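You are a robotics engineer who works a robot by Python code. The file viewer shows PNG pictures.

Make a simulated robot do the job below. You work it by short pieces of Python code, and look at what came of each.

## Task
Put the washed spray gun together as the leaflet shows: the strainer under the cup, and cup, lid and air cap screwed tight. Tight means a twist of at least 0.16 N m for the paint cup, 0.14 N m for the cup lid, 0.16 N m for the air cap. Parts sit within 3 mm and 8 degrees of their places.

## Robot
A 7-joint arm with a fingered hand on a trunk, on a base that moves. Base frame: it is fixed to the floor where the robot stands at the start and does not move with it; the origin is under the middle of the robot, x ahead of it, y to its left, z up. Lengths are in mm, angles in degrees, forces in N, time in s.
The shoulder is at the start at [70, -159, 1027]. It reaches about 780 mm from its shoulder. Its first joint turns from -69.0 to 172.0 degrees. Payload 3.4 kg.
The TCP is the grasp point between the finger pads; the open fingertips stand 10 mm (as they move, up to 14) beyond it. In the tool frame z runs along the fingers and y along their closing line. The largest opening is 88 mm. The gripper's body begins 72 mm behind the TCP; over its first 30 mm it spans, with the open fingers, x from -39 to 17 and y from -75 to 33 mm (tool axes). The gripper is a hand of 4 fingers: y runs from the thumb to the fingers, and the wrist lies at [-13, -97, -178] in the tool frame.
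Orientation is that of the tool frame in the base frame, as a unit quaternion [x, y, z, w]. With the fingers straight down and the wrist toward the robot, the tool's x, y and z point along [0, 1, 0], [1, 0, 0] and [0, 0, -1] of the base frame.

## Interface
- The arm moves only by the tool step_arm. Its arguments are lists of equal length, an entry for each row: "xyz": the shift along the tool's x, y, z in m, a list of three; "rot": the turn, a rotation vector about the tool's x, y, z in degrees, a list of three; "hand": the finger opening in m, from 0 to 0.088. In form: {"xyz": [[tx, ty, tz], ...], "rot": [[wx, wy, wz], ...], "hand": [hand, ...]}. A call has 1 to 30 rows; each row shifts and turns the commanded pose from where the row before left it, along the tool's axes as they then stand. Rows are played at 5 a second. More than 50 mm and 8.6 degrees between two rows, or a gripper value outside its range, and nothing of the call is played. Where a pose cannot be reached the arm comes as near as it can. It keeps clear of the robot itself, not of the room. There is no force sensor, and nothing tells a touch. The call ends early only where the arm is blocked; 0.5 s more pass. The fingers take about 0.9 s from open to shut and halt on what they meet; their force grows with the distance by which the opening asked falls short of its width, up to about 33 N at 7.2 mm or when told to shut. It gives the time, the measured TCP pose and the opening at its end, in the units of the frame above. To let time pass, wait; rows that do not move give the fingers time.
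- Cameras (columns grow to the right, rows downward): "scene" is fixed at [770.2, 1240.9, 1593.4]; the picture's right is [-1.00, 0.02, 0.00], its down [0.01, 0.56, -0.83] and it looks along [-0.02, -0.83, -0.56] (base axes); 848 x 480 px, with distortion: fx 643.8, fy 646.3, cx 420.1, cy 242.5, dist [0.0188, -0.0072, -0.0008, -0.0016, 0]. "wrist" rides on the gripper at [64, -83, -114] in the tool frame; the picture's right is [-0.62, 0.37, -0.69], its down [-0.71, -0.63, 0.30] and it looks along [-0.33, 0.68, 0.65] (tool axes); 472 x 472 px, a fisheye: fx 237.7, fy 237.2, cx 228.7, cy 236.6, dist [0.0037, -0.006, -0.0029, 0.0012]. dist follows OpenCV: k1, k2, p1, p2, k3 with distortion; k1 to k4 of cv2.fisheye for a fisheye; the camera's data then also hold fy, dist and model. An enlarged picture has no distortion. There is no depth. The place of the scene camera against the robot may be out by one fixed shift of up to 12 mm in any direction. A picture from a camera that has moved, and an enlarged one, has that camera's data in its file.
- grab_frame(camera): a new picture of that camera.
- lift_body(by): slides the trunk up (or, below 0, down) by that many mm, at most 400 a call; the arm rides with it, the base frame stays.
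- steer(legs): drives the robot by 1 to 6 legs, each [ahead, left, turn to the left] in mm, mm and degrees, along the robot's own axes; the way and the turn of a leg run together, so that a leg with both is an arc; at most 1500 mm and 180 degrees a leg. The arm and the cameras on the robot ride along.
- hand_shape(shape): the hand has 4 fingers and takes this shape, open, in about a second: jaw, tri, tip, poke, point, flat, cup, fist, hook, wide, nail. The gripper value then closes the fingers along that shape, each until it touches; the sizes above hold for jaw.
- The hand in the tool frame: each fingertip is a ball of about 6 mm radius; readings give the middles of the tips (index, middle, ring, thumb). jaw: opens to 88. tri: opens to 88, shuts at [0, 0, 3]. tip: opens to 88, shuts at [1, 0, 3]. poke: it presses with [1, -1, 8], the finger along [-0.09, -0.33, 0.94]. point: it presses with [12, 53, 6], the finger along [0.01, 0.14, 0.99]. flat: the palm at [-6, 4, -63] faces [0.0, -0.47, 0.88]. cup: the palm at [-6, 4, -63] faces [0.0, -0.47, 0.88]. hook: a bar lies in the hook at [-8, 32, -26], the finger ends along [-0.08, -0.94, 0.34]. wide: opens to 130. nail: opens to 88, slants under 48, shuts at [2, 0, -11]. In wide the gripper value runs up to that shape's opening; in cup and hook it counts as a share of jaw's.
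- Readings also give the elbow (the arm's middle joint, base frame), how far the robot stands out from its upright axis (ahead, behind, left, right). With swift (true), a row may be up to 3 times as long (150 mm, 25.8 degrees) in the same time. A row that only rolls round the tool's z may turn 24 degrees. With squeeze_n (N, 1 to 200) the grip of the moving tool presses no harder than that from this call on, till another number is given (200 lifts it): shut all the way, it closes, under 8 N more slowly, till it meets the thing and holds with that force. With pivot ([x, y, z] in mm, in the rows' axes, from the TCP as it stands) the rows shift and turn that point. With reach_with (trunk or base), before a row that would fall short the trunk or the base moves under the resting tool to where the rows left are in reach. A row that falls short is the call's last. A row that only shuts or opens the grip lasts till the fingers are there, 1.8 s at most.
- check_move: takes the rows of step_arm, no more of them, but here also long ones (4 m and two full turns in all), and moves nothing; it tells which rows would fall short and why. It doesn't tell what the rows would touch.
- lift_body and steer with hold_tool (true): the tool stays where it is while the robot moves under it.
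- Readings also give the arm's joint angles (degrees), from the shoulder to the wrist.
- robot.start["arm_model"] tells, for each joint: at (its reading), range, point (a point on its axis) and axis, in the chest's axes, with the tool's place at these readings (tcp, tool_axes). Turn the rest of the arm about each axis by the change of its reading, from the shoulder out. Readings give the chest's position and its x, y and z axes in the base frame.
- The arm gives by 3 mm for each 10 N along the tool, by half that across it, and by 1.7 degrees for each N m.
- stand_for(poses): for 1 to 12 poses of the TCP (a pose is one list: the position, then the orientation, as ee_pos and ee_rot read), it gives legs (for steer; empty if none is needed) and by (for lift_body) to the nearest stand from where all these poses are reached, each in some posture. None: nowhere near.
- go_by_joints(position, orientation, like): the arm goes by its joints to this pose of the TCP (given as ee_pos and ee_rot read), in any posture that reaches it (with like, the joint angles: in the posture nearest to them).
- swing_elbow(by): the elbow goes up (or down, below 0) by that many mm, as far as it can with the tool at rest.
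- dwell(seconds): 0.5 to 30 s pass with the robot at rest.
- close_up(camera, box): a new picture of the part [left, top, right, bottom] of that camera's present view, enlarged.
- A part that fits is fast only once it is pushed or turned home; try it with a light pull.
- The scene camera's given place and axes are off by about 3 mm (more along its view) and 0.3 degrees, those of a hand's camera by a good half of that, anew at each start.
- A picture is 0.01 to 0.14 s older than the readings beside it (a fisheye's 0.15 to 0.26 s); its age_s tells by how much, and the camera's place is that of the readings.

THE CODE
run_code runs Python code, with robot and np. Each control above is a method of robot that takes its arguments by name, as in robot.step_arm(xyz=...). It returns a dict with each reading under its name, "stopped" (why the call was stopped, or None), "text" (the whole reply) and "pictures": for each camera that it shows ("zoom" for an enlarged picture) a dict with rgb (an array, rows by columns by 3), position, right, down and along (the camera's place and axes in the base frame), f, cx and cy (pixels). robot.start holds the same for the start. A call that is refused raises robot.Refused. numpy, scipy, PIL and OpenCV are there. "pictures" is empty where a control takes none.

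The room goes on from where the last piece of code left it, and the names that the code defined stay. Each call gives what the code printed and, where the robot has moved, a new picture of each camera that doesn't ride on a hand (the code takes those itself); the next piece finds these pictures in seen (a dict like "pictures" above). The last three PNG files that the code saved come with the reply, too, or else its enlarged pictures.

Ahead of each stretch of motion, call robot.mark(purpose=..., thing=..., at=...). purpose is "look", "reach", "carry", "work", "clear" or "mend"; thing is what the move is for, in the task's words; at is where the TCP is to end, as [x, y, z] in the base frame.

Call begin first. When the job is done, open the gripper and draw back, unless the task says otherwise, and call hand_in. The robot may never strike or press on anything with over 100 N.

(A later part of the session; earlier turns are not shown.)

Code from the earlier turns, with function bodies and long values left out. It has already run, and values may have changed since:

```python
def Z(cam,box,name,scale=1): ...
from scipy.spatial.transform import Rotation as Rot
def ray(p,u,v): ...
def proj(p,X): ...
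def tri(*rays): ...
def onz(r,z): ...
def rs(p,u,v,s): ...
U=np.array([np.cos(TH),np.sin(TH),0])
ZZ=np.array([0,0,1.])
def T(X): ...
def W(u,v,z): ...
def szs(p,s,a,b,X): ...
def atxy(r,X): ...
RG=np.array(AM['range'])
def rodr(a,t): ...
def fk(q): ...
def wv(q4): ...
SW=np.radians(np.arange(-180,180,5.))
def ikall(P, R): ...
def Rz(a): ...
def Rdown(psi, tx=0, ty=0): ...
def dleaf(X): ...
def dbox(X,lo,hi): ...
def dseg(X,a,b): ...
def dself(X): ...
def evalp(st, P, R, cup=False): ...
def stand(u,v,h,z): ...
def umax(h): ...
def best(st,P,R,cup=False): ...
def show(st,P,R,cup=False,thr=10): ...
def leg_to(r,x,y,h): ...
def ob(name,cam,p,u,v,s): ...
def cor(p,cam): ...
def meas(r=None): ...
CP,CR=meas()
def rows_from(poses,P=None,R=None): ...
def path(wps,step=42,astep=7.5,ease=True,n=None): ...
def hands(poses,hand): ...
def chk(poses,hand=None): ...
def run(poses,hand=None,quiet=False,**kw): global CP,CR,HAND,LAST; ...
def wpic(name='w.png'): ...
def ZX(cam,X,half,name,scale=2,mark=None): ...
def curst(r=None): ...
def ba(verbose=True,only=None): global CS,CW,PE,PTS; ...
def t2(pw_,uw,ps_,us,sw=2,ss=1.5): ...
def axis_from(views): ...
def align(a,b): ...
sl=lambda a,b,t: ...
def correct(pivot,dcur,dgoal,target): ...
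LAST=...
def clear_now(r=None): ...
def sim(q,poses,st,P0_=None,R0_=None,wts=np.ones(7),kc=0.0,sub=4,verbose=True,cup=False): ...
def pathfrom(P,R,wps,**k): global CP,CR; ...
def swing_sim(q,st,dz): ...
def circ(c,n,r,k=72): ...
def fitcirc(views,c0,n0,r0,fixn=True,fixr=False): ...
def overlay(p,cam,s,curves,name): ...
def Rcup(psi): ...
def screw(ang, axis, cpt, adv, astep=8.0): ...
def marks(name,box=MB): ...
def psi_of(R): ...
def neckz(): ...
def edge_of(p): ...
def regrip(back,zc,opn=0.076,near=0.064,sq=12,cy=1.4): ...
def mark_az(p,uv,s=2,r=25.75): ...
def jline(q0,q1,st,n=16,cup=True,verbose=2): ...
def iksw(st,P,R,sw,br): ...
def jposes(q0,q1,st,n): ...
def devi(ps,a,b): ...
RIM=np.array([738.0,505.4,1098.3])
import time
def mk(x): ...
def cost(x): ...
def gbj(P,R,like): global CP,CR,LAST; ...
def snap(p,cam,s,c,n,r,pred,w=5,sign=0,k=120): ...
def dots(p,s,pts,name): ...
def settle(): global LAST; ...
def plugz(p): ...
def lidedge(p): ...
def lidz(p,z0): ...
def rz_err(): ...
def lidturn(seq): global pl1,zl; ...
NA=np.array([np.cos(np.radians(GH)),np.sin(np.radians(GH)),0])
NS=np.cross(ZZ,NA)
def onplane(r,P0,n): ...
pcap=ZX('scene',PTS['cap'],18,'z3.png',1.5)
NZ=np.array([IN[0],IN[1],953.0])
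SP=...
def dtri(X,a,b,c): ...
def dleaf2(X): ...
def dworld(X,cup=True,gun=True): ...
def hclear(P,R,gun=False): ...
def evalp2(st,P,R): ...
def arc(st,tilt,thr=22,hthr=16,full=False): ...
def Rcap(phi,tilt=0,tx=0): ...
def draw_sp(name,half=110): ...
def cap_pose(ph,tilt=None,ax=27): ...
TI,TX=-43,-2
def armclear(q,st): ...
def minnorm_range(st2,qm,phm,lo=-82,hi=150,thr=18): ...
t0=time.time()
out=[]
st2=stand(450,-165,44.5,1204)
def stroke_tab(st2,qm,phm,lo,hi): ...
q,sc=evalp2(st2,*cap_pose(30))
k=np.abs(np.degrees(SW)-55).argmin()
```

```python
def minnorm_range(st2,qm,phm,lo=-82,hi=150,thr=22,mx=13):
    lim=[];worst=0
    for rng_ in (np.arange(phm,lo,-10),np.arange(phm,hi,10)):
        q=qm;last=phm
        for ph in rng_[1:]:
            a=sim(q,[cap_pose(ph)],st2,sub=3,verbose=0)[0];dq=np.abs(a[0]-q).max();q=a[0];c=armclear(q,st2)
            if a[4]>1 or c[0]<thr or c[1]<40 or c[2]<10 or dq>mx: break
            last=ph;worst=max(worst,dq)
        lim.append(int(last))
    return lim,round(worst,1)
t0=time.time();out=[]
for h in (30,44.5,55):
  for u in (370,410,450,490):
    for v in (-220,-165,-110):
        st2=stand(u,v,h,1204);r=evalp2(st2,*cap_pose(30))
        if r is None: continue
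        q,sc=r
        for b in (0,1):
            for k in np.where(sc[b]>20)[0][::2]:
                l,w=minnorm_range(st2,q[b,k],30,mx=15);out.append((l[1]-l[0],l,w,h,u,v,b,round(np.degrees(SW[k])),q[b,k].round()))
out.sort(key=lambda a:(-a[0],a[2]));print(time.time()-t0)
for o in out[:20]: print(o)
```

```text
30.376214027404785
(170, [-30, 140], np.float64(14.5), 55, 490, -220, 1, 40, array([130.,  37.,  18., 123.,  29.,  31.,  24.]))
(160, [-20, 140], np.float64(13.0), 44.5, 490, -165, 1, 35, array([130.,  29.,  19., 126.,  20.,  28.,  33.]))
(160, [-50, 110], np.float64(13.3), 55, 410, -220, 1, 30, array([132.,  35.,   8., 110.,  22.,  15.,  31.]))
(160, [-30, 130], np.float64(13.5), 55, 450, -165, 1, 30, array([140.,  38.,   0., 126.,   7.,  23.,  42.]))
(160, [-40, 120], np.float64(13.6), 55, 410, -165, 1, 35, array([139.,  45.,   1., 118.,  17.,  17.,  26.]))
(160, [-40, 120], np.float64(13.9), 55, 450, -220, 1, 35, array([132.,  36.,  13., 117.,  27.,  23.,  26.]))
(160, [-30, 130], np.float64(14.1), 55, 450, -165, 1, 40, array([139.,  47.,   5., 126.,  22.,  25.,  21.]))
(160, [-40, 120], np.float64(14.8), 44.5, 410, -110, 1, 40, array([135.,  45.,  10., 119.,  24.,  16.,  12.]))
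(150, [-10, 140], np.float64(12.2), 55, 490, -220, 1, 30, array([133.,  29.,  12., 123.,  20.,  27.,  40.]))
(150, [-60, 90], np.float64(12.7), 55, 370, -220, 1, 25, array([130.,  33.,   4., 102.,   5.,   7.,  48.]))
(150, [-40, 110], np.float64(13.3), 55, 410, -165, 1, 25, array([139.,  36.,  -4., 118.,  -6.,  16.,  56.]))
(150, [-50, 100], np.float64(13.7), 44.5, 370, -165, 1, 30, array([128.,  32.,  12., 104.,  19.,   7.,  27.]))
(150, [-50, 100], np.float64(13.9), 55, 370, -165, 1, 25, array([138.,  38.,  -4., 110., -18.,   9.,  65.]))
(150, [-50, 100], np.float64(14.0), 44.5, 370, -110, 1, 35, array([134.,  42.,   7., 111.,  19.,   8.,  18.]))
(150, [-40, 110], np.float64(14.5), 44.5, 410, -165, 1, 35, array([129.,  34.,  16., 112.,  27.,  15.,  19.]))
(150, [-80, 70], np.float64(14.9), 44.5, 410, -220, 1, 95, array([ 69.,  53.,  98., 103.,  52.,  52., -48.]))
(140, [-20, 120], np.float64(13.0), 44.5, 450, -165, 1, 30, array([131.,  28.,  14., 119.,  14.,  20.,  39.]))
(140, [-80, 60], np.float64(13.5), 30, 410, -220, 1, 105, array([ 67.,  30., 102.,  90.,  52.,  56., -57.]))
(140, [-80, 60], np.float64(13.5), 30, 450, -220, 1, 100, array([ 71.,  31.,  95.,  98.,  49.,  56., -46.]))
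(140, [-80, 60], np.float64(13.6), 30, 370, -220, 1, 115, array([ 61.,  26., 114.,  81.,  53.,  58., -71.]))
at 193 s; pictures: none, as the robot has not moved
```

```python
st2=stand(480,-165,44.5,1204);q,sc=evalp2(st2,*cap_pose(30));k=np.abs(np.degrees(SW)-35).argmin();QS=stroke_tab(st2,q[1,k],30,-40,140)
a=onz(rs(cor(pcap,'s'),595,341,1.5),823.5);b=onz(rs(cor(pcap,'s'),629,217,1.5),823.5);print(a,b,np.degrees(np.arctan2(*(a-b)[[1,0]])))
CAP=np.array([1210.4,221.5,804.5])
def Rpick(psi): return Rdown(psi)@Rot.from_euler('XY',[0,TI],degrees=True).as_matrix()
st=curst();RP=Rpick(31);pre=CAP+[0,0,55]
P,R=meas();up=pathfrom(P,R,[(P+[0,0,70],R)],step=20);q0=sim(LAST['joint angles'],up,st,verbose=0)[-1][0];print(q0.round())
for sw in (0,15,30,45):
    q1=iksw(st,pre,RP,sw,1);jp=jposes(q0,q1,st,30);print(sw,q1.round(),'dev',round(devi(jp,up[-1][0],pre)),'hand',min(hclear(p,r_,True).min() for p,r_ in jp).round())
    o=sim(q0,jp+pathfrom(pre,RP,[(CAP+[0,0,2],RP)],step=20),st,verbose=0);print('  ',o[29][0].round(),o[-1][0].round(),np.array([armclear(a[0],st) for a in o]).min(0).round())
```

```text
-40 [106.  -4.  17. 122.  20. 108.  26.] [94. 31.  7.] 27.0
-30 [111.   1.  19. 126.  18.  99.  28.] [97. 39. 16.] 30.0
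-20 [115.   6.  20. 128.  17.  89.  30.] [97. 47. 16.] 35.0
-10 [119.  11.  21. 130.  16.  78.  31.] [93. 57. 14.] 37.0
0 [123.  17.  21. 130.  16.  65.  32.] [85. 69. 14.] 39.0
10 [126.  22.  20. 130.  16.  53.  32.] [77. 81. 14.] 36.0
20 [129.  27.  19. 128.  18.  40.  32.] [69. 92. 16.] 29.0
30 [130.  30.  18. 124.  21.  27.  32.] [63. 99. 20.] 20.0
40 [131.  31.  17. 120.  24.  14.  32.] [ 59. 103.  24.] 19.0
50 [130.  32.  15. 115.  27.   1.  34.] [ 56. 104.  29.] 18.0
60 [128.  31.  13. 110.  29. -12.  36.] [ 55. 104.  34.] 22.0
70 [125.  31.  12. 104.  30. -24.  40.] [ 56. 104.  40.] 23.0
80 [121.  31.  12.  98.  31. -36.  43.] [ 59. 105.  46.] 24.0
90 [116.  31.  13.  91.  32. -47.  47.] [ 64. 107.  53.] 26.0
100 [111.  32.  15.  85.  33. -57.  51.] [ 63. 107.  55.] 29.0
110 [105.  31.  17.  78.  35. -67.  55.] [ 57. 107.  48.] 34.0
120 [ 98.  31.  20.  72.  38. -76.  59.] [ 48. 106.  39.] 38.0
130 [ 92.  30.  22.  66.  40. -85.  64.] [ 31. 104.  30.] 44.0
140 [ 86.  29.  25.  60.  44. -92.  69.] [ 17. 101.  23.] 49.0
[1209.57  230.48  823.5 ] [1211.84  210.51  823.5 ] 96.4998293445119
[122.  32.  71.  89. 150.  72. 116.]
0 [118.  36. -17. 104.  45.  48. -64.] dev 155 hand -15.0
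   [121.  44. -13. 104.  43.  54. -71.] [106.  45.  -5.  96.  41.  54. -68.] [67. 98. 19.]
15 [122.  48. -11. 104.  42.  56. -75.] dev 150 hand -9.0
   [123.  51. -10. 104.  41.  58. -77.] [106.  50.  -0.  96.  39.  57. -73.] [63. 98. 19.]
30 [125.  60.  -4. 104.  37.  64. -85.] dev 148 hand -4.0
   [124.  57.  -6. 104.  38.  62. -83.] [106.  56.   4.  96.  37.  60. -77.] [59. 99. 19.]
45 [125.  72.   5. 104.  32.  70. -95.] dev 150 hand 1.0
   [125.  65.  -1. 104.  35.  66. -89.] [105.  60.   9.  96.  34.  63. -81.] [ 54. 100.  19.]
at 193 s; pictures: none, as the robot has not moved
```

```python
q1=iksw(st,pre,RP,15,1);jp=jposes(q0,q1,st,15)
for p,r_ in jp: h=hclear(p,r_,True);print(p.round(),r_[:,2].round(2),round(psi_of(r_)),h.min().round(),h.argmin())
```

```text
[ 784.  523. 1126.] [ 0.13  0.13 -0.98] -172 -9.0 13
[ 830.  531. 1089.] [ 0.24  0.25 -0.94] -163 6.0 9
[ 875.  533. 1056.] [ 0.31  0.35 -0.88] -152 43.0 4
[ 919.  530. 1028.] [ 0.35  0.43 -0.83] -138 85.0 4
[ 960.  522. 1002.] [ 0.35  0.5  -0.79] -120 118.0 2
[999. 510. 979.] [ 0.32  0.54 -0.78] -101 144.0 2
[1033.  493.  958.] [ 0.27  0.54 -0.8 ] -83 143.0 5
[1065.  471.  938.] [ 0.21  0.5  -0.84] -67 132.0 5
[1093.  445.  920.] [ 0.16  0.41 -0.9 ] -53 122.0 13
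[1118.  415.  903.] [ 0.12  0.29 -0.95] -40 110.0 13
[1141.  380.  889.] [ 0.11  0.12 -0.99] -26 96.0 14
[1161.  343.  877.] [ 0.13 -0.07 -0.99] -12 81.0 14
[1179.  303.  868.] [ 0.18 -0.26 -0.95] 3 72.0 14
[1196.  262.  862.] [ 0.25 -0.44 -0.86] 18 68.0 14
[1211.  221.  860.] [ 0.35 -0.58 -0.73] 31 69.0 14
at 193 s; pictures: none, as the robot has not moved
```

```python
robot.mark(purpose='clear',thing='cup lid',at=[740.,506.,1145.])
run([(CP,CR)],0.084);P,R=meas();OFF=P-CP
wps=[(CP+[0,0,28],CR),(CP+[15,4,55],CR),([810,525,1160]-OFF,jp[0][1]),([895,535,1095]-OFF,jp[2][1])]+[(p-OFF,r_) for p,r_ in jp[4:14:2]]+[(pre-OFF,RP)]
ps=path(wps,step=46,astep=8.4);print(len(ps))
print([int(hclear(p+OFF,r_,True).min()) for p,r_ in ps]);print([(int(p[2]),int(np.linalg.norm(p[:2]-RIM[:2]))) for p,r_ in ps[:6]])
o=sim(LAST['joint angles'],ps+pathfrom(pre,RP,[(CAP+[0,0,2],RP)],step=20),st,verbose=0);print(o[len(ps)-1][0].round(),o[-1][0].round(),np.array([armclear(a[0],st) for a in o]).min(0).round())
c=chk(ps[:30])
```

```text
t 194.2 pos [ 738.4  504.7 1098. ] err [-0.2   0.15 -0.33] rot err [-0.16  0.   -0.16] w 80.0 q [116.8, 33.4, 67.6, 94.8, 145.6, 63.3, 113.8] elbow [977.0, 260.2, 1304.5] chest z 1204.9  {"joints allow a turn about the tool's z of": [70.0, -310.0]}
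33
[-1, 19, 27, 35, 44, 56, 70, 81, 98, 113, 121, 134, 147, 147, 139, 133, 129, 125, 119, 113, 108, 103, 95, 88, 82, 77, 73, 70, 68, 68, 68, 68, 69]
[(1122, 1), (1159, 23), (1164, 58), (1156, 85), (1142, 112), (1121, 138)]
[123.  53.  -9. 104.  40.  59. -79.] [106.  52.   1.  96.  38.  58. -74.] [ 62. 101.  15.]
30 every row is in reach
fingertips at the last pose, as now bent (base frame): [[1241.0, 278.0, 860.0], [1244.0, 266.0, 867.0], [1184.0, 260.0, 911.0], [1152.0, 241.0, 854.0]]
at 194 s; pictures: scene
```

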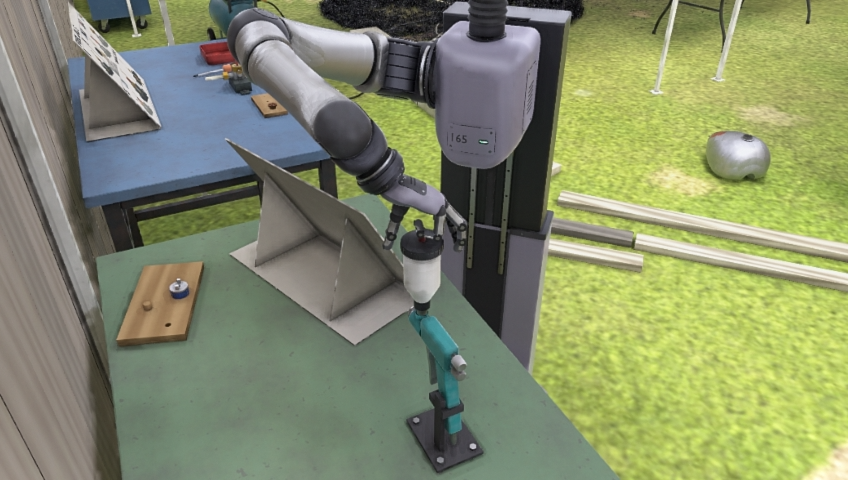

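```python
if run([(CP+[0,0,8],CR)]+ps[:3],0.084):
    robot.mark(purpose='reach',thing='air cap',at=[float(x) for x in CAP+[0,0,2]])
    if run(ps[3:],np.linspace(0.084,0.07,30)):
        LAST=robot.hand_shape(shape='tip');HAND=0.088;print(LAST['fingertips'],LAST['ee_pos'],LAST['t']);clear_now()
        pa=ZX('wrist',CAP+[0,0,20],60,'z1.png',2)
        pq2=ZX('scene',CAP+[0,0,30],45,'z2.png',1.5)
```

```text
t 195.6 pos [ 793.3  519.7 1163. ] err [-0.83 -0.72 -1.28] rot err [-0.31  0.31 -0.04] w 79.5 q [121.9, 33.5, 70.0, 83.9, 145.3, 78.2, 105.7] elbow [971.6, 251.9, 1329.5] chest z 1204.9  {"joints allow a turn about the tool's z of": [80.0, -290.0]}
t 202.2 pos [1208.1  221.2  858.6] err [-2.5  -0.15 -1.23] rot err [-0.18  0.11  0.06] w 69.2 q [122.8, 52.6, -7.6, 103.9, 40.8, 59.9, -79.7] elbow [1039.4, 161.6, 1270.8] chest z 1203.4  {"joints allow a turn about the tool's z of": [140.0, -170.0]}
[[0.9, 48.7, 2.7], [-7.6, -2.6, -34.8], [-20.8, -6.1, -47.0], [0.0, -50.6, 0.9]] [1208.1, 221.2, 858.6] 203.1
axis dist to leaflet: upper 210.0 fore 102.0 wrist 132.0 elbow [1039.  161. 1270.] wrist [1068.  267.  998.]
at 206 s; pictures: scene, z1.png, z2.png
```

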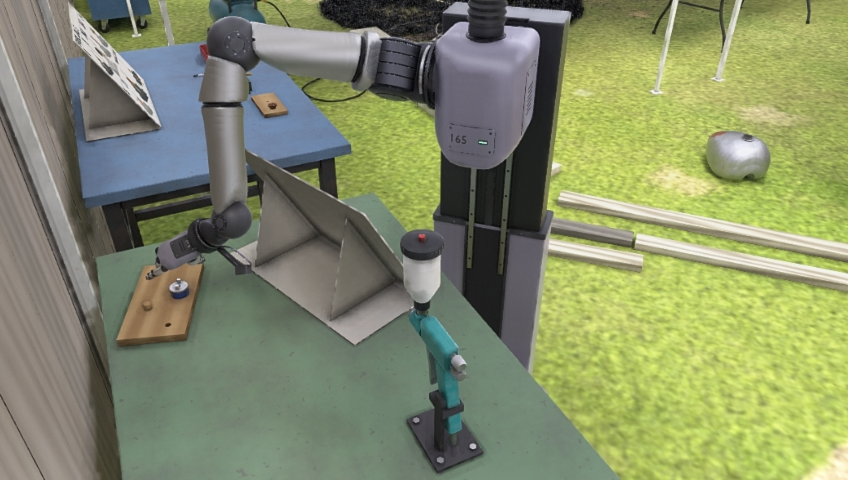

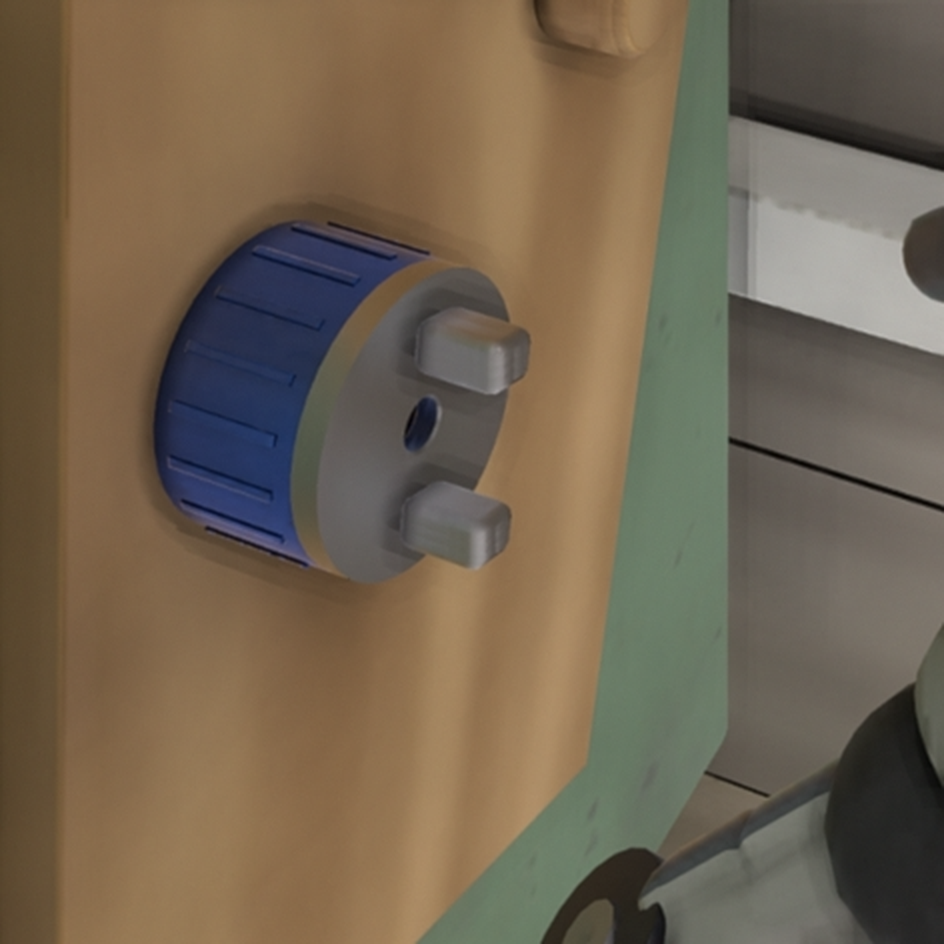

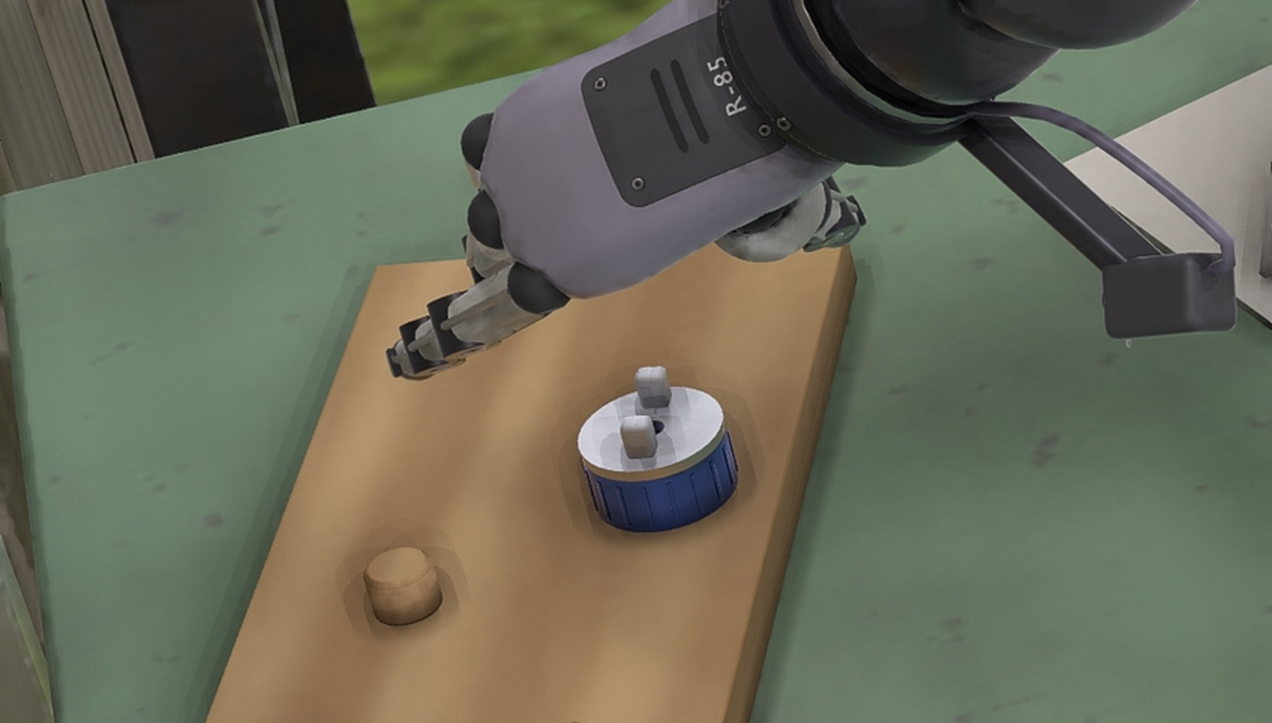

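```python
ct=fitcirc([(pa,'w',2,[(317,490),(335,400),(380,325),(430,275),(465,267),(500,295),(505,410),(490,465),(375,583),(335,565)]),(pcap,'s',1.5,[(446,397),(480,328),(540,288),(700,258),(780,283),(809,330),(770,405),(680,452),(560,471),(480,452)])],PTS['cap'],ZZ,17)
cb=fitcirc([(pa,'w',2,[(154,440),(165,375),(205,288),(260,235),(165,495)]),(pcap,'s',1.5,[(495,570),(540,608),(620,622),(720,603),(800,560),(843,500)])],PTS['cap']-[0,0,18],ZZ,17)
P,R=meas();OFF=P-CP
pin=np.array([ct[0][0],ct[0][1],ct[0][2]-9.5]);G=pin-R@[0.3,-0.8,3];print(G)
ps=path([(G-OFF,CR)],step=14)
run(ps,np.linspace(0.07,0.046,len(ps)));P,R=settle();ft=np.array(LAST['fingertips']);print(ft,P+R@ft[0],P+R@ft[3],P+R@(ft[0]+ft[3])/2,pin)
pa=ZX('wrist',CAP+[0,0,5],55,'z1.png',2)
pq2=ZX('scene',CAP+[0,0,15],35,'z2.png',1.5)
```

```text
c [1211.54  220.25  812.87] n [-0.  0.  1.] r 17.11 rms 0.13
c [1211.61  219.88  793.72] n [0. 0. 1.] r 16.93 rms 0.09
[1211.28  222.23  805.76]
t 209.9 pos [1212.6  221.6  805. ] err [-1.18 -0.78 -1.99] rot err [-0.22 -0.04 -0.06] w 34.0 q [106.2, 51.1, 1.3, 94.6, 39.7, 57.6, -74.9] elbow [1037.4, 186.4, 1227.9] chest z 1203.4  {"joints allow a turn about the tool's z of": [110.0, -140.0]}
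[[  0.   29.4   3. ]
 [ -6.6  -3.6 -39.3]
 [-20.9  -6.4 -46. ]
 [  0.2 -30.4   1.7]] [1238.26  235.77  804.52] [1186.46  205.88  805.32] [1212.36  220.83  804.92] [1211.54  220.25  803.37]
at 211 s; pictures: scene, z1.png, z2.png
```

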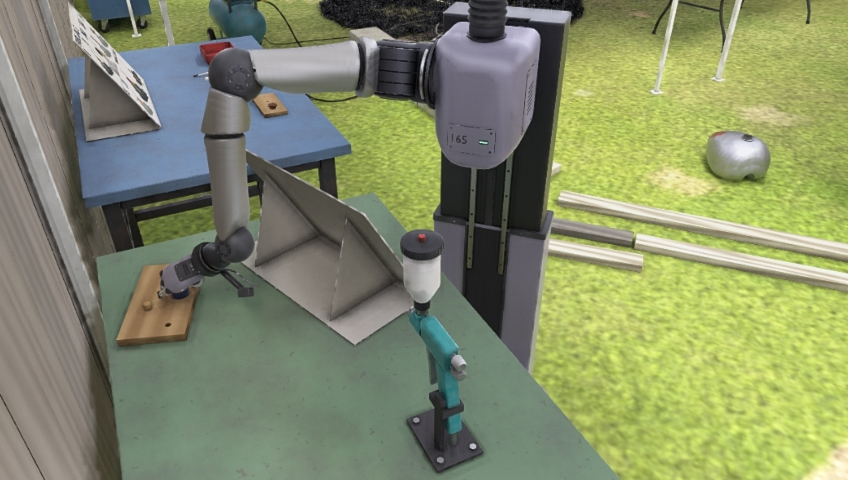

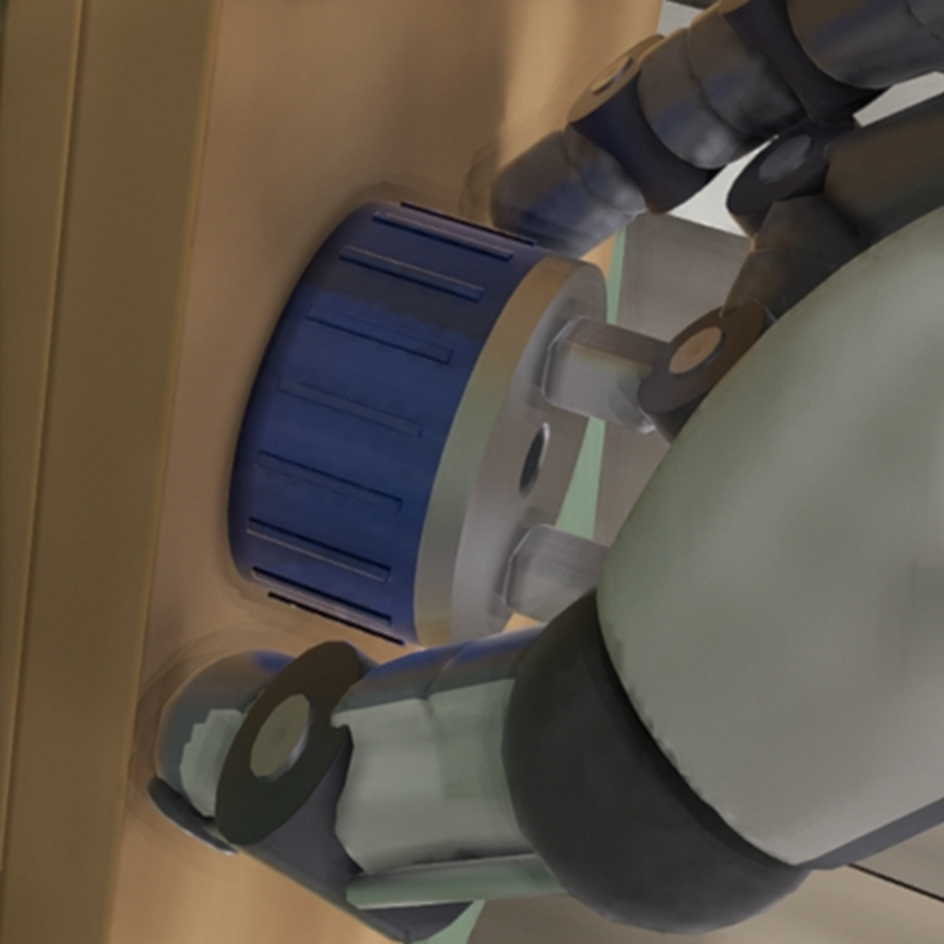

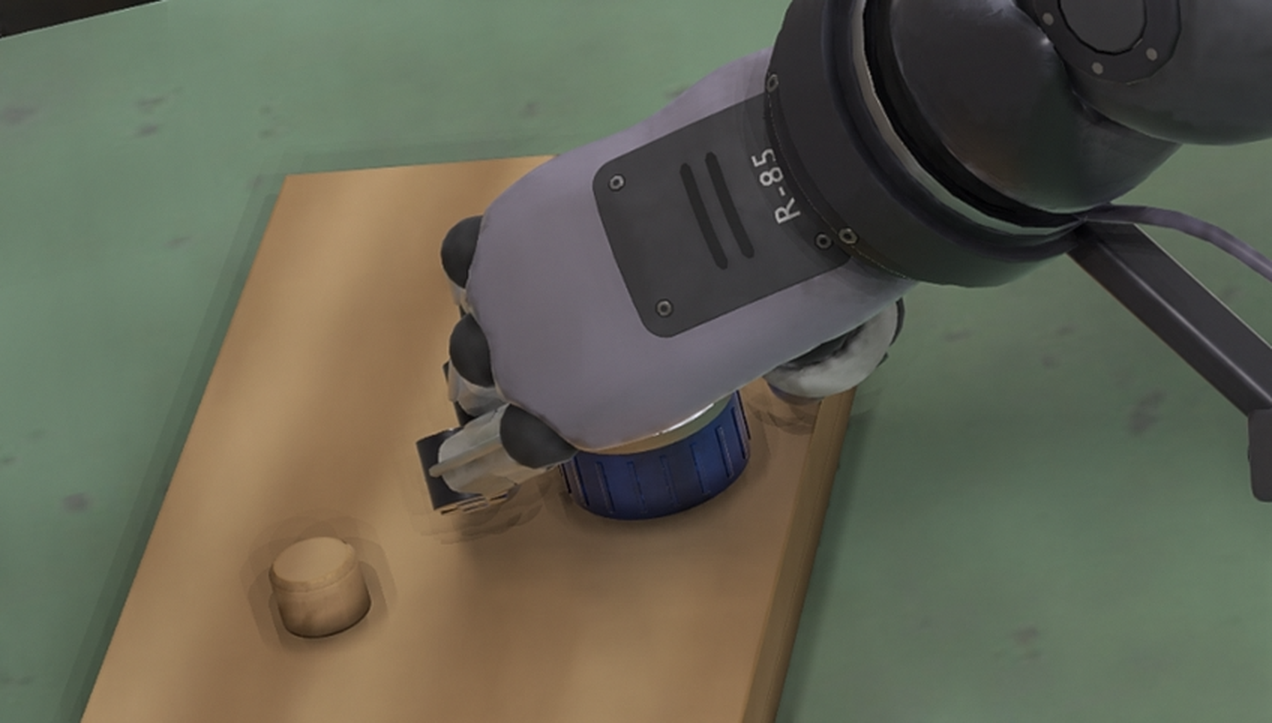

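```python
pa2=ZX('wrist',CAP+[0,0,20],30,'z2.png',2)
e1=snap(pa,'w',2,cb[0],ZZ,17,lambda u,v:u<380 and 215<v<570 and u<240+max(0,(450-v))*.62+10,w=8,sign=1)
cb2=fitcirc([(pa,'w',2,[(229,515),(238,435),(270,350),(320,255),(360,208),(236,570)]),(pq2,'s',1.5,[(575,500),(630,520),(700,506),(738,480),(749,450)])],cb[0],ZZ,17,fixr=True)
h=t2(pa,(535,460),pcap,(630,364));print(h)
hole=onz(rs(cor(pa,'w'),535,460,2),812.9);print(hole)
overlay(pa,'w',2,[circ(cb[0],ZZ,17),circ(ct[0],ZZ,17.1),circ(P+R@ft[0],P+R@ft[0]-pa['position'],6.3,30),circ(P+R@ft[3],P+R@ft[3]-pa['position'],6.3,30)],'z1.png')
```

```text
c [1210.59  221.96  795.41] n [-0. -0.  1.] r 17.0 rms 0.37
(array([1210.61,  221.69,  814.05]), [0.15, 0.15])
[1215.71  219.28  812.9 ]
at 211 s; pictures: z2.png, z1.png
```

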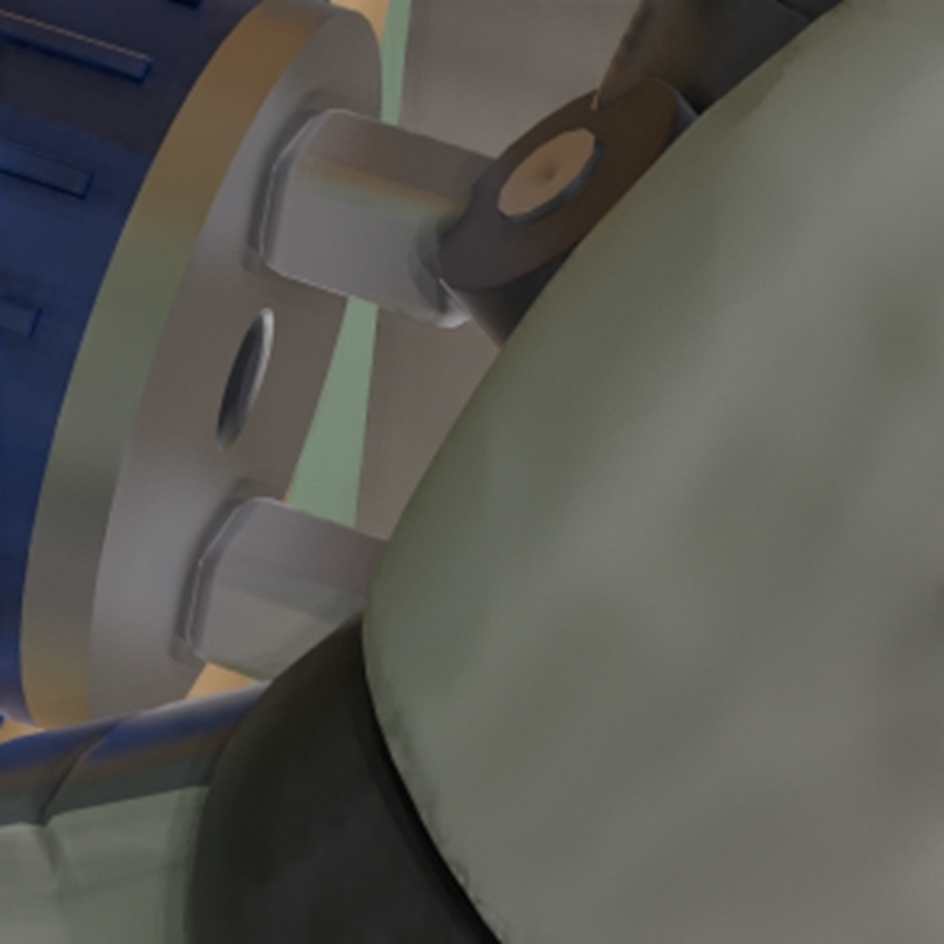

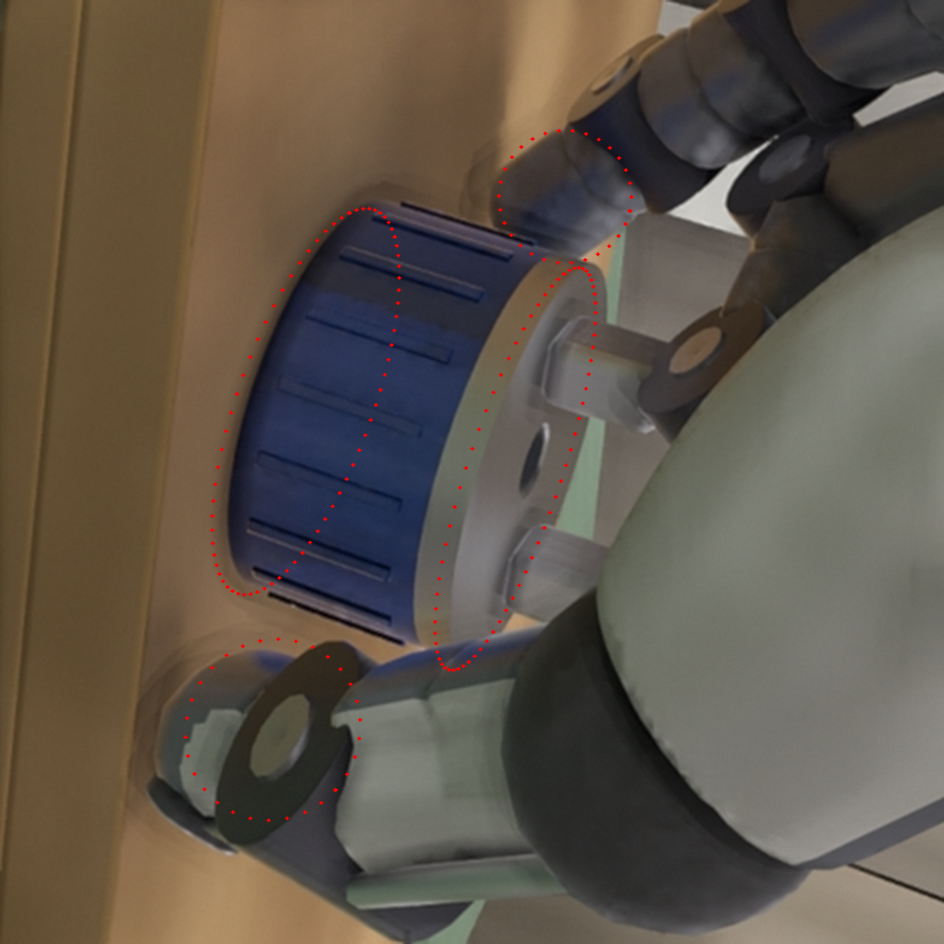

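```python
import inspect
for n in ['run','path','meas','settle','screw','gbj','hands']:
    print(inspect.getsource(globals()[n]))
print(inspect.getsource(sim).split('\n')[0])
P,R=meas();print(P,R);print(LAST['text'])
pz=ZX('wrist',np.array([1210.6,221.8,808]),60,'a.png',2)
ps_=ZX('scene',np.array([1210.6,221.8,808]),40,'b.png',1)
```

```text
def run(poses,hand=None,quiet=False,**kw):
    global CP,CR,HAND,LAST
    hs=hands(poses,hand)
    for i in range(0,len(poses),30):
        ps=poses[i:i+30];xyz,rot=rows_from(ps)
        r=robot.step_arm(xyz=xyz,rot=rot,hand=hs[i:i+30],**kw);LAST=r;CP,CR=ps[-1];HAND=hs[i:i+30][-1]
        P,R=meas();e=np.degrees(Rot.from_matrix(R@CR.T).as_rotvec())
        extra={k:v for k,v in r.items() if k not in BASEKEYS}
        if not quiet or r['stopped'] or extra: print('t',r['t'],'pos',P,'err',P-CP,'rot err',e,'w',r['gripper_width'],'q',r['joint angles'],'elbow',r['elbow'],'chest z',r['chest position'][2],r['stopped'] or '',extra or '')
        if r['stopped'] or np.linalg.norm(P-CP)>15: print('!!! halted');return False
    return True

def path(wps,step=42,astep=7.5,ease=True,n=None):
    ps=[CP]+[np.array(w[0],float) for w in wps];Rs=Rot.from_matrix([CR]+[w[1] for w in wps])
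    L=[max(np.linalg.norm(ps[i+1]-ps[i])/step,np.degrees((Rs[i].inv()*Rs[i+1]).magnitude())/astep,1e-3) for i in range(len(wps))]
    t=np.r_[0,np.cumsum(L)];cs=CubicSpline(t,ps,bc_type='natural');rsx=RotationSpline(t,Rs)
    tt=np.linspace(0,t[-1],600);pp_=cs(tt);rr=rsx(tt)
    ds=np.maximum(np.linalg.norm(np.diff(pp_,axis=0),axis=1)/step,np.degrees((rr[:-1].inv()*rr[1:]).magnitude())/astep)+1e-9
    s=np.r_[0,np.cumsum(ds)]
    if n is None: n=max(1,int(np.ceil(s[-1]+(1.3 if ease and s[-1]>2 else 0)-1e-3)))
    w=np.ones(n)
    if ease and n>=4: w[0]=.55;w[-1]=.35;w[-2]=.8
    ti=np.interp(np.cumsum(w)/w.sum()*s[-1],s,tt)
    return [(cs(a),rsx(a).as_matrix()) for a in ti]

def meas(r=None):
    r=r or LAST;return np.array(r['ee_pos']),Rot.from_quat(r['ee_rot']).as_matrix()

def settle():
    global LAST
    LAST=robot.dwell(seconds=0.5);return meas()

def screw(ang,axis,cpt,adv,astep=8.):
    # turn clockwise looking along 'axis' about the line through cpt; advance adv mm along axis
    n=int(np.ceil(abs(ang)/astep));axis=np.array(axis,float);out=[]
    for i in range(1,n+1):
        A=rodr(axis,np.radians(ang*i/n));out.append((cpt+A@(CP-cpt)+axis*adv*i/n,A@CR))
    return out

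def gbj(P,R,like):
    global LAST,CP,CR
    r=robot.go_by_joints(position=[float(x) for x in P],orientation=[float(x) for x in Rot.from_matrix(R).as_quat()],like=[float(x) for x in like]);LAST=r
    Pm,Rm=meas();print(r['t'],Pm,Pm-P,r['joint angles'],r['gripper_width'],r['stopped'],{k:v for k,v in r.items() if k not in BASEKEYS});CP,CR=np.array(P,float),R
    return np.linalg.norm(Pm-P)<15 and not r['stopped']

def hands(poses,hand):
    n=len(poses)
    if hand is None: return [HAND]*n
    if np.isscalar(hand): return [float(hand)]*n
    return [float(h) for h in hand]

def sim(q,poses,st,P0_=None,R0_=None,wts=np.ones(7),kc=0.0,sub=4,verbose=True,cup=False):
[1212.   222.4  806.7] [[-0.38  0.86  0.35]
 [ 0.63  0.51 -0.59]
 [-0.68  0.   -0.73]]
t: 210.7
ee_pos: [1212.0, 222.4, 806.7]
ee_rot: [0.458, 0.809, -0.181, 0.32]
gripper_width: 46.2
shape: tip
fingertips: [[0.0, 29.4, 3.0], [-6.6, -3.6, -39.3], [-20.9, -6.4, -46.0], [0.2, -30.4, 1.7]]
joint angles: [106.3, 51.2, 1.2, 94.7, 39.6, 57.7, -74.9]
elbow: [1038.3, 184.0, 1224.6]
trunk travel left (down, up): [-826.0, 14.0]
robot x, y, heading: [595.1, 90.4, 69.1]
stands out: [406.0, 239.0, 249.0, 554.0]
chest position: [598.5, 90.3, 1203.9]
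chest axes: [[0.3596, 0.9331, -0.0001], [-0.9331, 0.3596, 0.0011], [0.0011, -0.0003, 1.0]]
at 211 s; pictures: a.png, b.png
```

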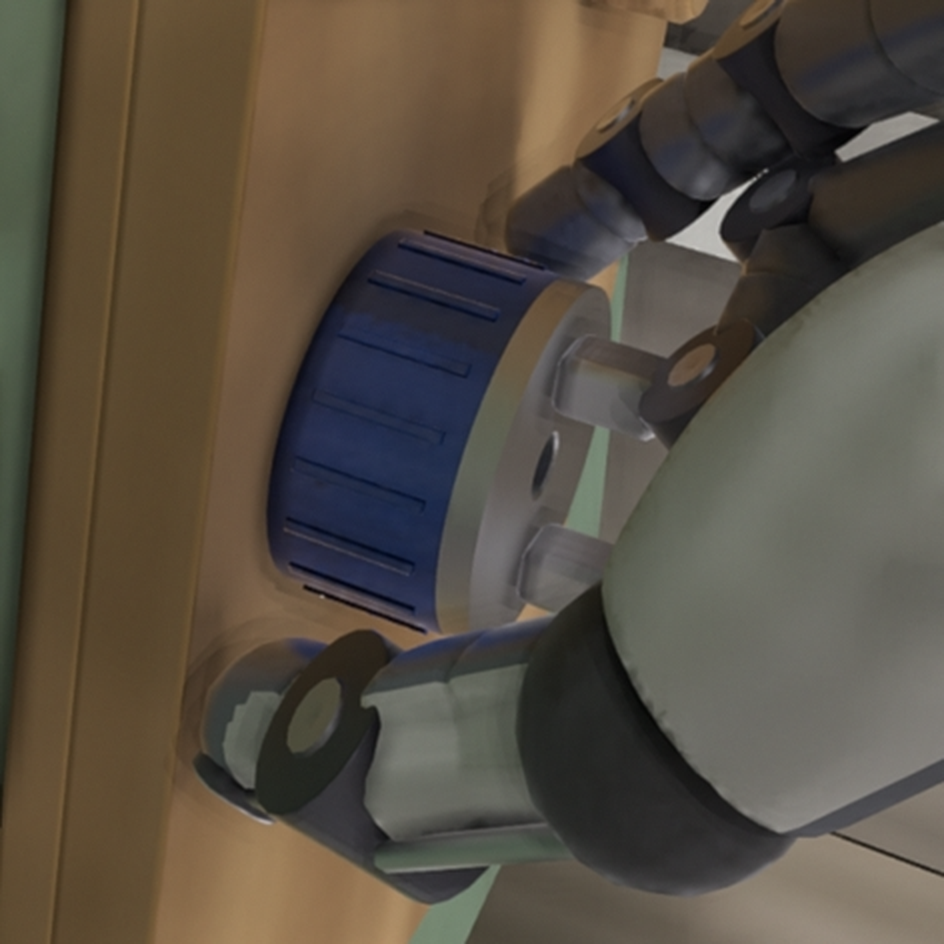

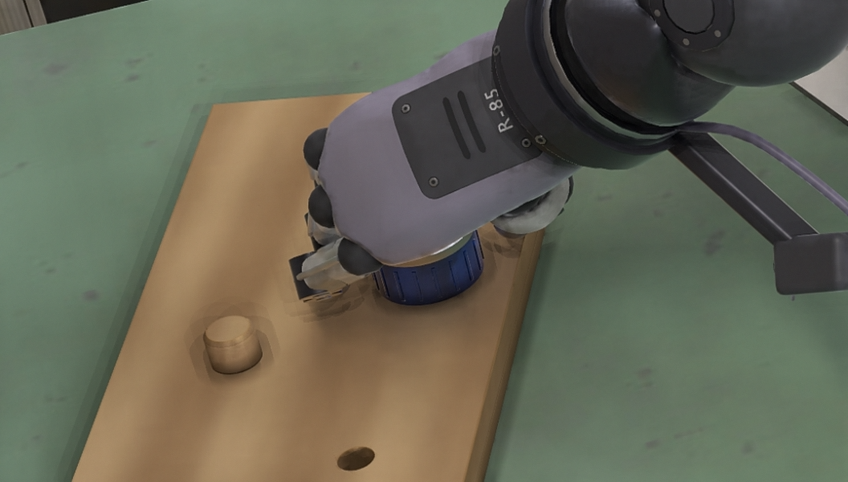

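```python
robot.mark(purpose="reach",thing="air cap",at=[1211,223.7,807.5])
d=np.array([-1.0,1.3,0.8])
run([(CP+d,CR),(CP+d,CR)],hand=[0.040,0.0],squeeze_n=15)
P,R=settle();print(LAST['fingertips'],LAST['gripper_width'])
tips=np.array(LAST['fingertips'])@R.T+P;print(tips)
pz=ZX('wrist',np.array([1210.6,221.8,808]),60,'a.png',2)
ps_=ZX('scene',np.array([1210.6,221.8,808]),40,'b.png',1)
```

```text
t 211.9 pos [1210.7  221.8  805. ] err [-2.08 -1.88 -2.79] rot err [-0.16  0.05 -0.08] w 29.9 q [106.1, 51.0, 1.4, 94.6, 39.9, 57.7, -74.9] elbow [1036.5, 186.2, 1225.7] chest z 1202.8  {"joints allow a turn about the tool's z of": [110.0, -140.0]}
[[0.0, 19.9, 3.4], [-7.7, -2.1, -49.1], [-21.8, -4.6, -54.3], [-0.5, -21.1, 1.6]] 29.8
[[1229.06  230.13  802.47]
 [1194.72  244.84  846.11]
 [1196.07  237.79  859.55]
 [1193.45  209.81  804.22]]
at 212 s; pictures: scene, a.png, b.png
```

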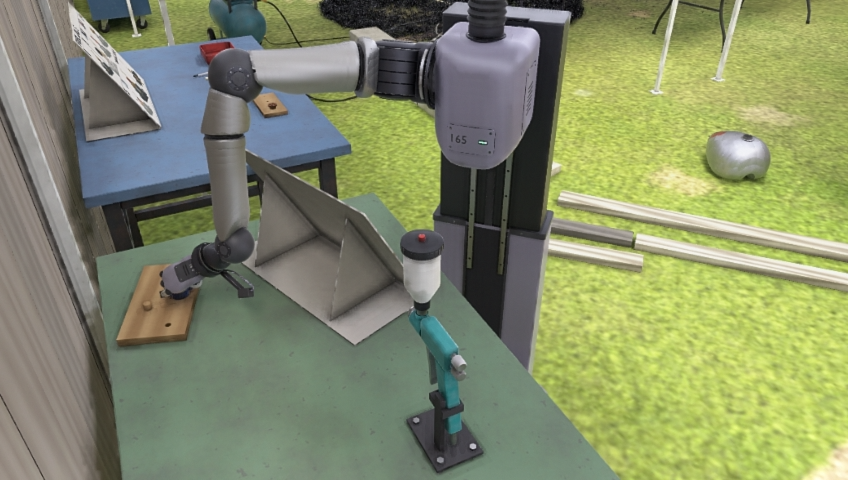

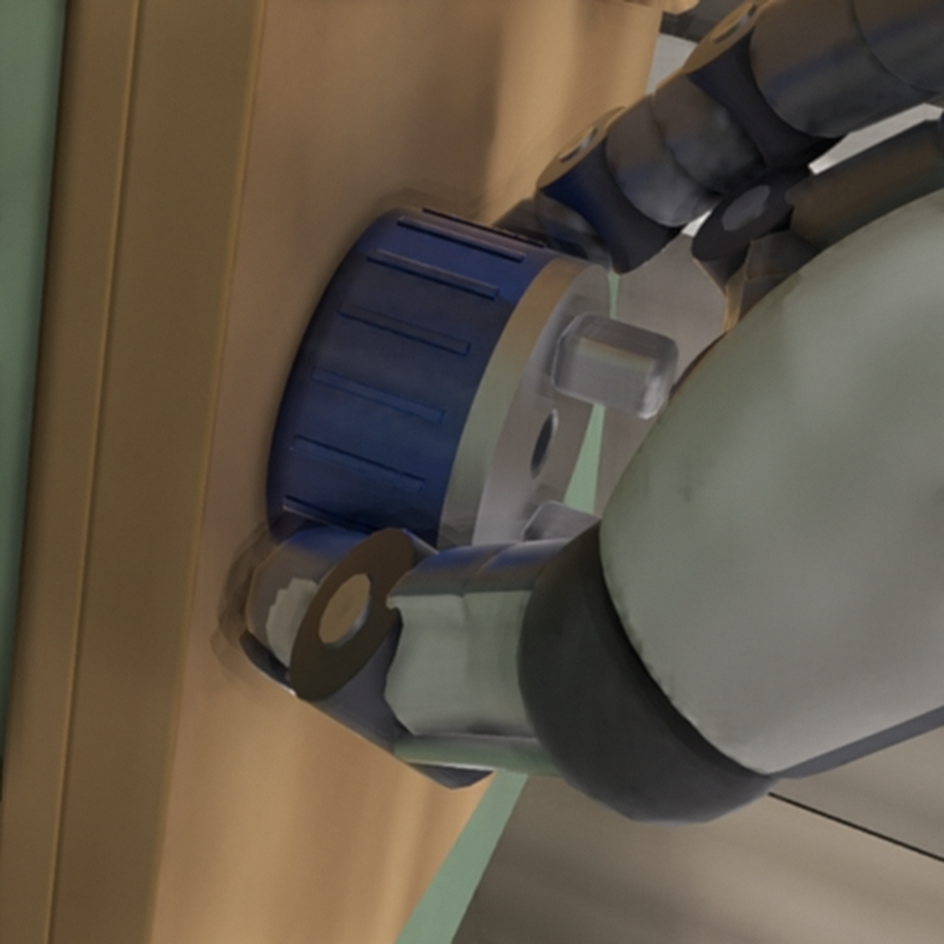

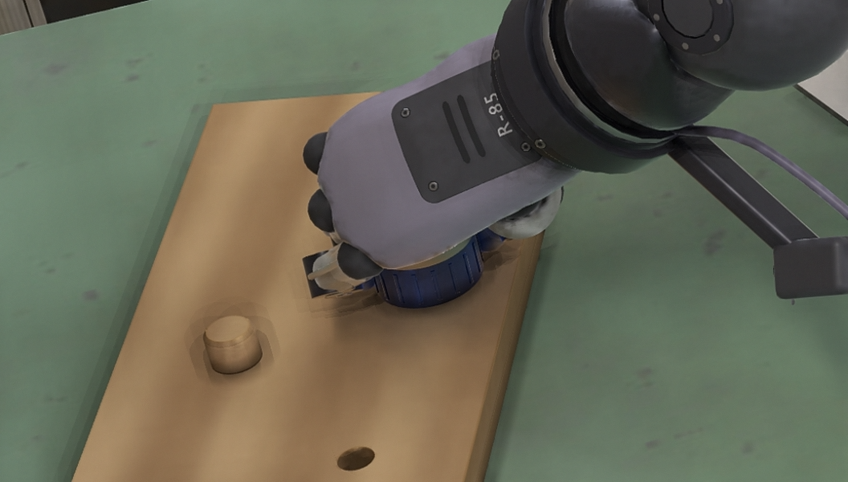

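```python
st0=curst();q0=np.array(LAST['joint angles']);print(st0,T(np.array([st0[0],st0[1],0])))
st1=stand(480,-165,44.5,1204);print(st1)
print(TI,TX,NZ,NA,NS)
P,R=meas()
for dz in (0,40,80,120,160,200):
    print(dz,[round(float(hclear(P+[0,0,dz]-U*du,R).min())) for du in (0,50,100)])
for ph in(-25,):
    for ax in (27,60,80,100):
        Pp,Rp=cap_pose(ph,ax=ax);print(ph,ax,Pp,T(Pp),hclear(Pp,Rp).min())
print(SP)
```

```text
(601.1, 89.0, np.float64(68.92423228350428), 1202.8) [ 583.59 -169.3     0.  ]
(np.float64(505.1196630655591), np.float64(49.790822292226295), 69.1, 1204)
-43 -2 [738.1 505.4 953. ] [ 0.41 -0.91  0.  ] [ 0.91  0.41 -0.  ]
0 [15, 15, 15]
40 [55, 55, 15]
80 [86, 40, -4]
120 [86, 40, -4]
160 [93, 58, 24]
200 [93, 66, 19]
-25 27 [749.26 478.41 954.82] [880.41 123.08 954.82] 32.40029993419874
-25 60 [762.84 448.33 954.82] [880.24  90.08 954.82] 34.850171227773814
-25 80 [771.07 430.1  954.82] [880.13  70.08 954.82] 23.968209062104478
-25 100 [779.3  411.88 954.82] [880.03  50.08 954.82] 8.815836464128132
[[ -13.  -97. -178.   42.]
 [ -13.  -76. -150.   39.]
 [ -13.  -52. -118.   44.]
 [ -10.  -15.  -85.   30.]
 [ -10.   15.  -62.   27.]
 [  69.  -93. -124.   23.]
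 [  45. -100. -145.    8.]
 [  30.  -68. -116.   12.]
 [   0.  -22.  -55.   16.]
 [   0.   38.  -38.   14.]
 [ -22.   30.  -30.   12.]
 [   0.   36.  -15.   13.]
 [   0.  -32.  -15.   11.]
 [   0.   31.    3.    8.]
 [   0.  -31.    3.    8.]]
at 212 s; pictures: none, as the robot has not moved
```

```python
def fkw(q,st):
    Rb=Rz(st[2]);o=np.array([st[0],st[1],st[3]]);p,Rr,_,_=fk(np.array(q,float));return Rb@p+o,Rb@Rr
def qclear(q,st):
    P_,R_=fkw(q,st);a=armclear(np.array(q,float),st);return round(float(hclear(P_,R_,gun=True).min())),round(float(a[0])),round(float(a[1])),round(float(a[2]))
Pp,Rp=cap_pose(-25,ax=65)
qp=sim([113,3,20,127,18,94,29],[(Pp,Rp)],st1,verbose=0)[-1][0];print(qp,qclear(qp,st1))
for du in (0,20,40,60,80,100):
    s=stand(480+du,-165,44.5,1204);print(du,qclear(qp,s))
for dz in (50,100,150,200,260):
    o=sim(q0,[(P+[0,0,dz*k/5],R) for k in range(1,6)],st0,verbose=0);ql=o[-1][0];print('dz',dz,ql.round(),qclear(ql,st0),qclear(ql,st1))
    for s in (st0,st1):
        print('   ',[qclear(ql*(1-t)+qp*t,s)[:2] for t in np.linspace(0,1,11)])
```

```text
[112.98   5.01  15.08 133.09  14.05  98.78  32.65] (32, 92, 48, 11)
0 (32, 92, 48, 11)
20 (17, 75, 48, 11)
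40 (5, 57, 48, 11)
60 (-2, 39, 48, 11)
80 (-10, 22, 48, 11)
100 (-22, 4, 48, 11)
dz 50 [121.  52.  -7. 103.  41.  59. -79.] (65, 72, 152, 41) (9, -12, 152, 41)
    [(65, 72), (73, 73), (80, 70), (69, 65), (55, 54), (38, 38), (19, 20), (-1, -1), (-23, -23), (-37, -20), (-27, 2)]
    [(9, -12), (3, -12), (-5, -19), (-16, -28), (-30, -25), (-37, -11), (-29, 5), (-29, 23), (-21, 45), (3, 68), (32, 92)]
dz 100 [136.  50. -16. 109.  45.  59. -84.] (85, 85, 150, 34) (-11, 5, 150, 34)
    [(85, 85), (82, 84), (75, 80), (65, 72), (52, 61), (35, 46), (15, 27), (-5, 6), (-25, -16), (-37, -19), (-27, 2)]
    [(-11, 5), (-14, 7), (-20, 6), (-30, 3), (-40, 1), (-27, 3), (-36, 13), (-25, 28), (-27, 46), (0, 69), (32, 92)]
dz 150 [148.  45. -22. 114.  50.  57. -89.] (93, 104, 143, 22) (18, 50, 143, 22)
    [(93, 104), (89, 103), (84, 97), (73, 88), (58, 75), (40, 59), (18, 39), (-5, 16), (-26, -8), (-37, -18), (-27, 2)]
    [(18, 50), (16, 49), (9, 45), (0, 39), (-11, 31), (-21, 25), (-35, 25), (-24, 33), (-31, 49), (-1, 69), (32, 92)]
dz 200 [158.  39. -27. 117.  56.  54. -95.] (93, 135, 136, 12) (18, 98, 136, 12)
    [(93, 135), (89, 131), (87, 122), (90, 110), (72, 94), (51, 74), (26, 51), (-1, 26), (-28, -1), (-36, -16), (-27, 2)]
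    [(18, 98), (28, 92), (36, 84), (33, 72), (17, 59), (0, 46), (-20, 38), (-27, 39), (-33, 51), (-2, 70), (32, 92)]
dz 260 [ 166.   31.  -30.  118.   66.   49. -105.] (93, 180, 125, 4) (54, 155, 125, 4)
    [(93, 180), (90, 170), (88, 156), (90, 138), (94, 117), (67, 93), (38, 65), (6, 36), (-27, 6), (-36, -14), (-27, 2)]
    [(54, 155), (51, 142), (49, 126), (47, 108), (41, 88), (23, 68), (-2, 51), (-24, 45), (-33, 53), (-1, 71), (32, 92)]
at 212 s; pictures: none, as the robot has not moved
```

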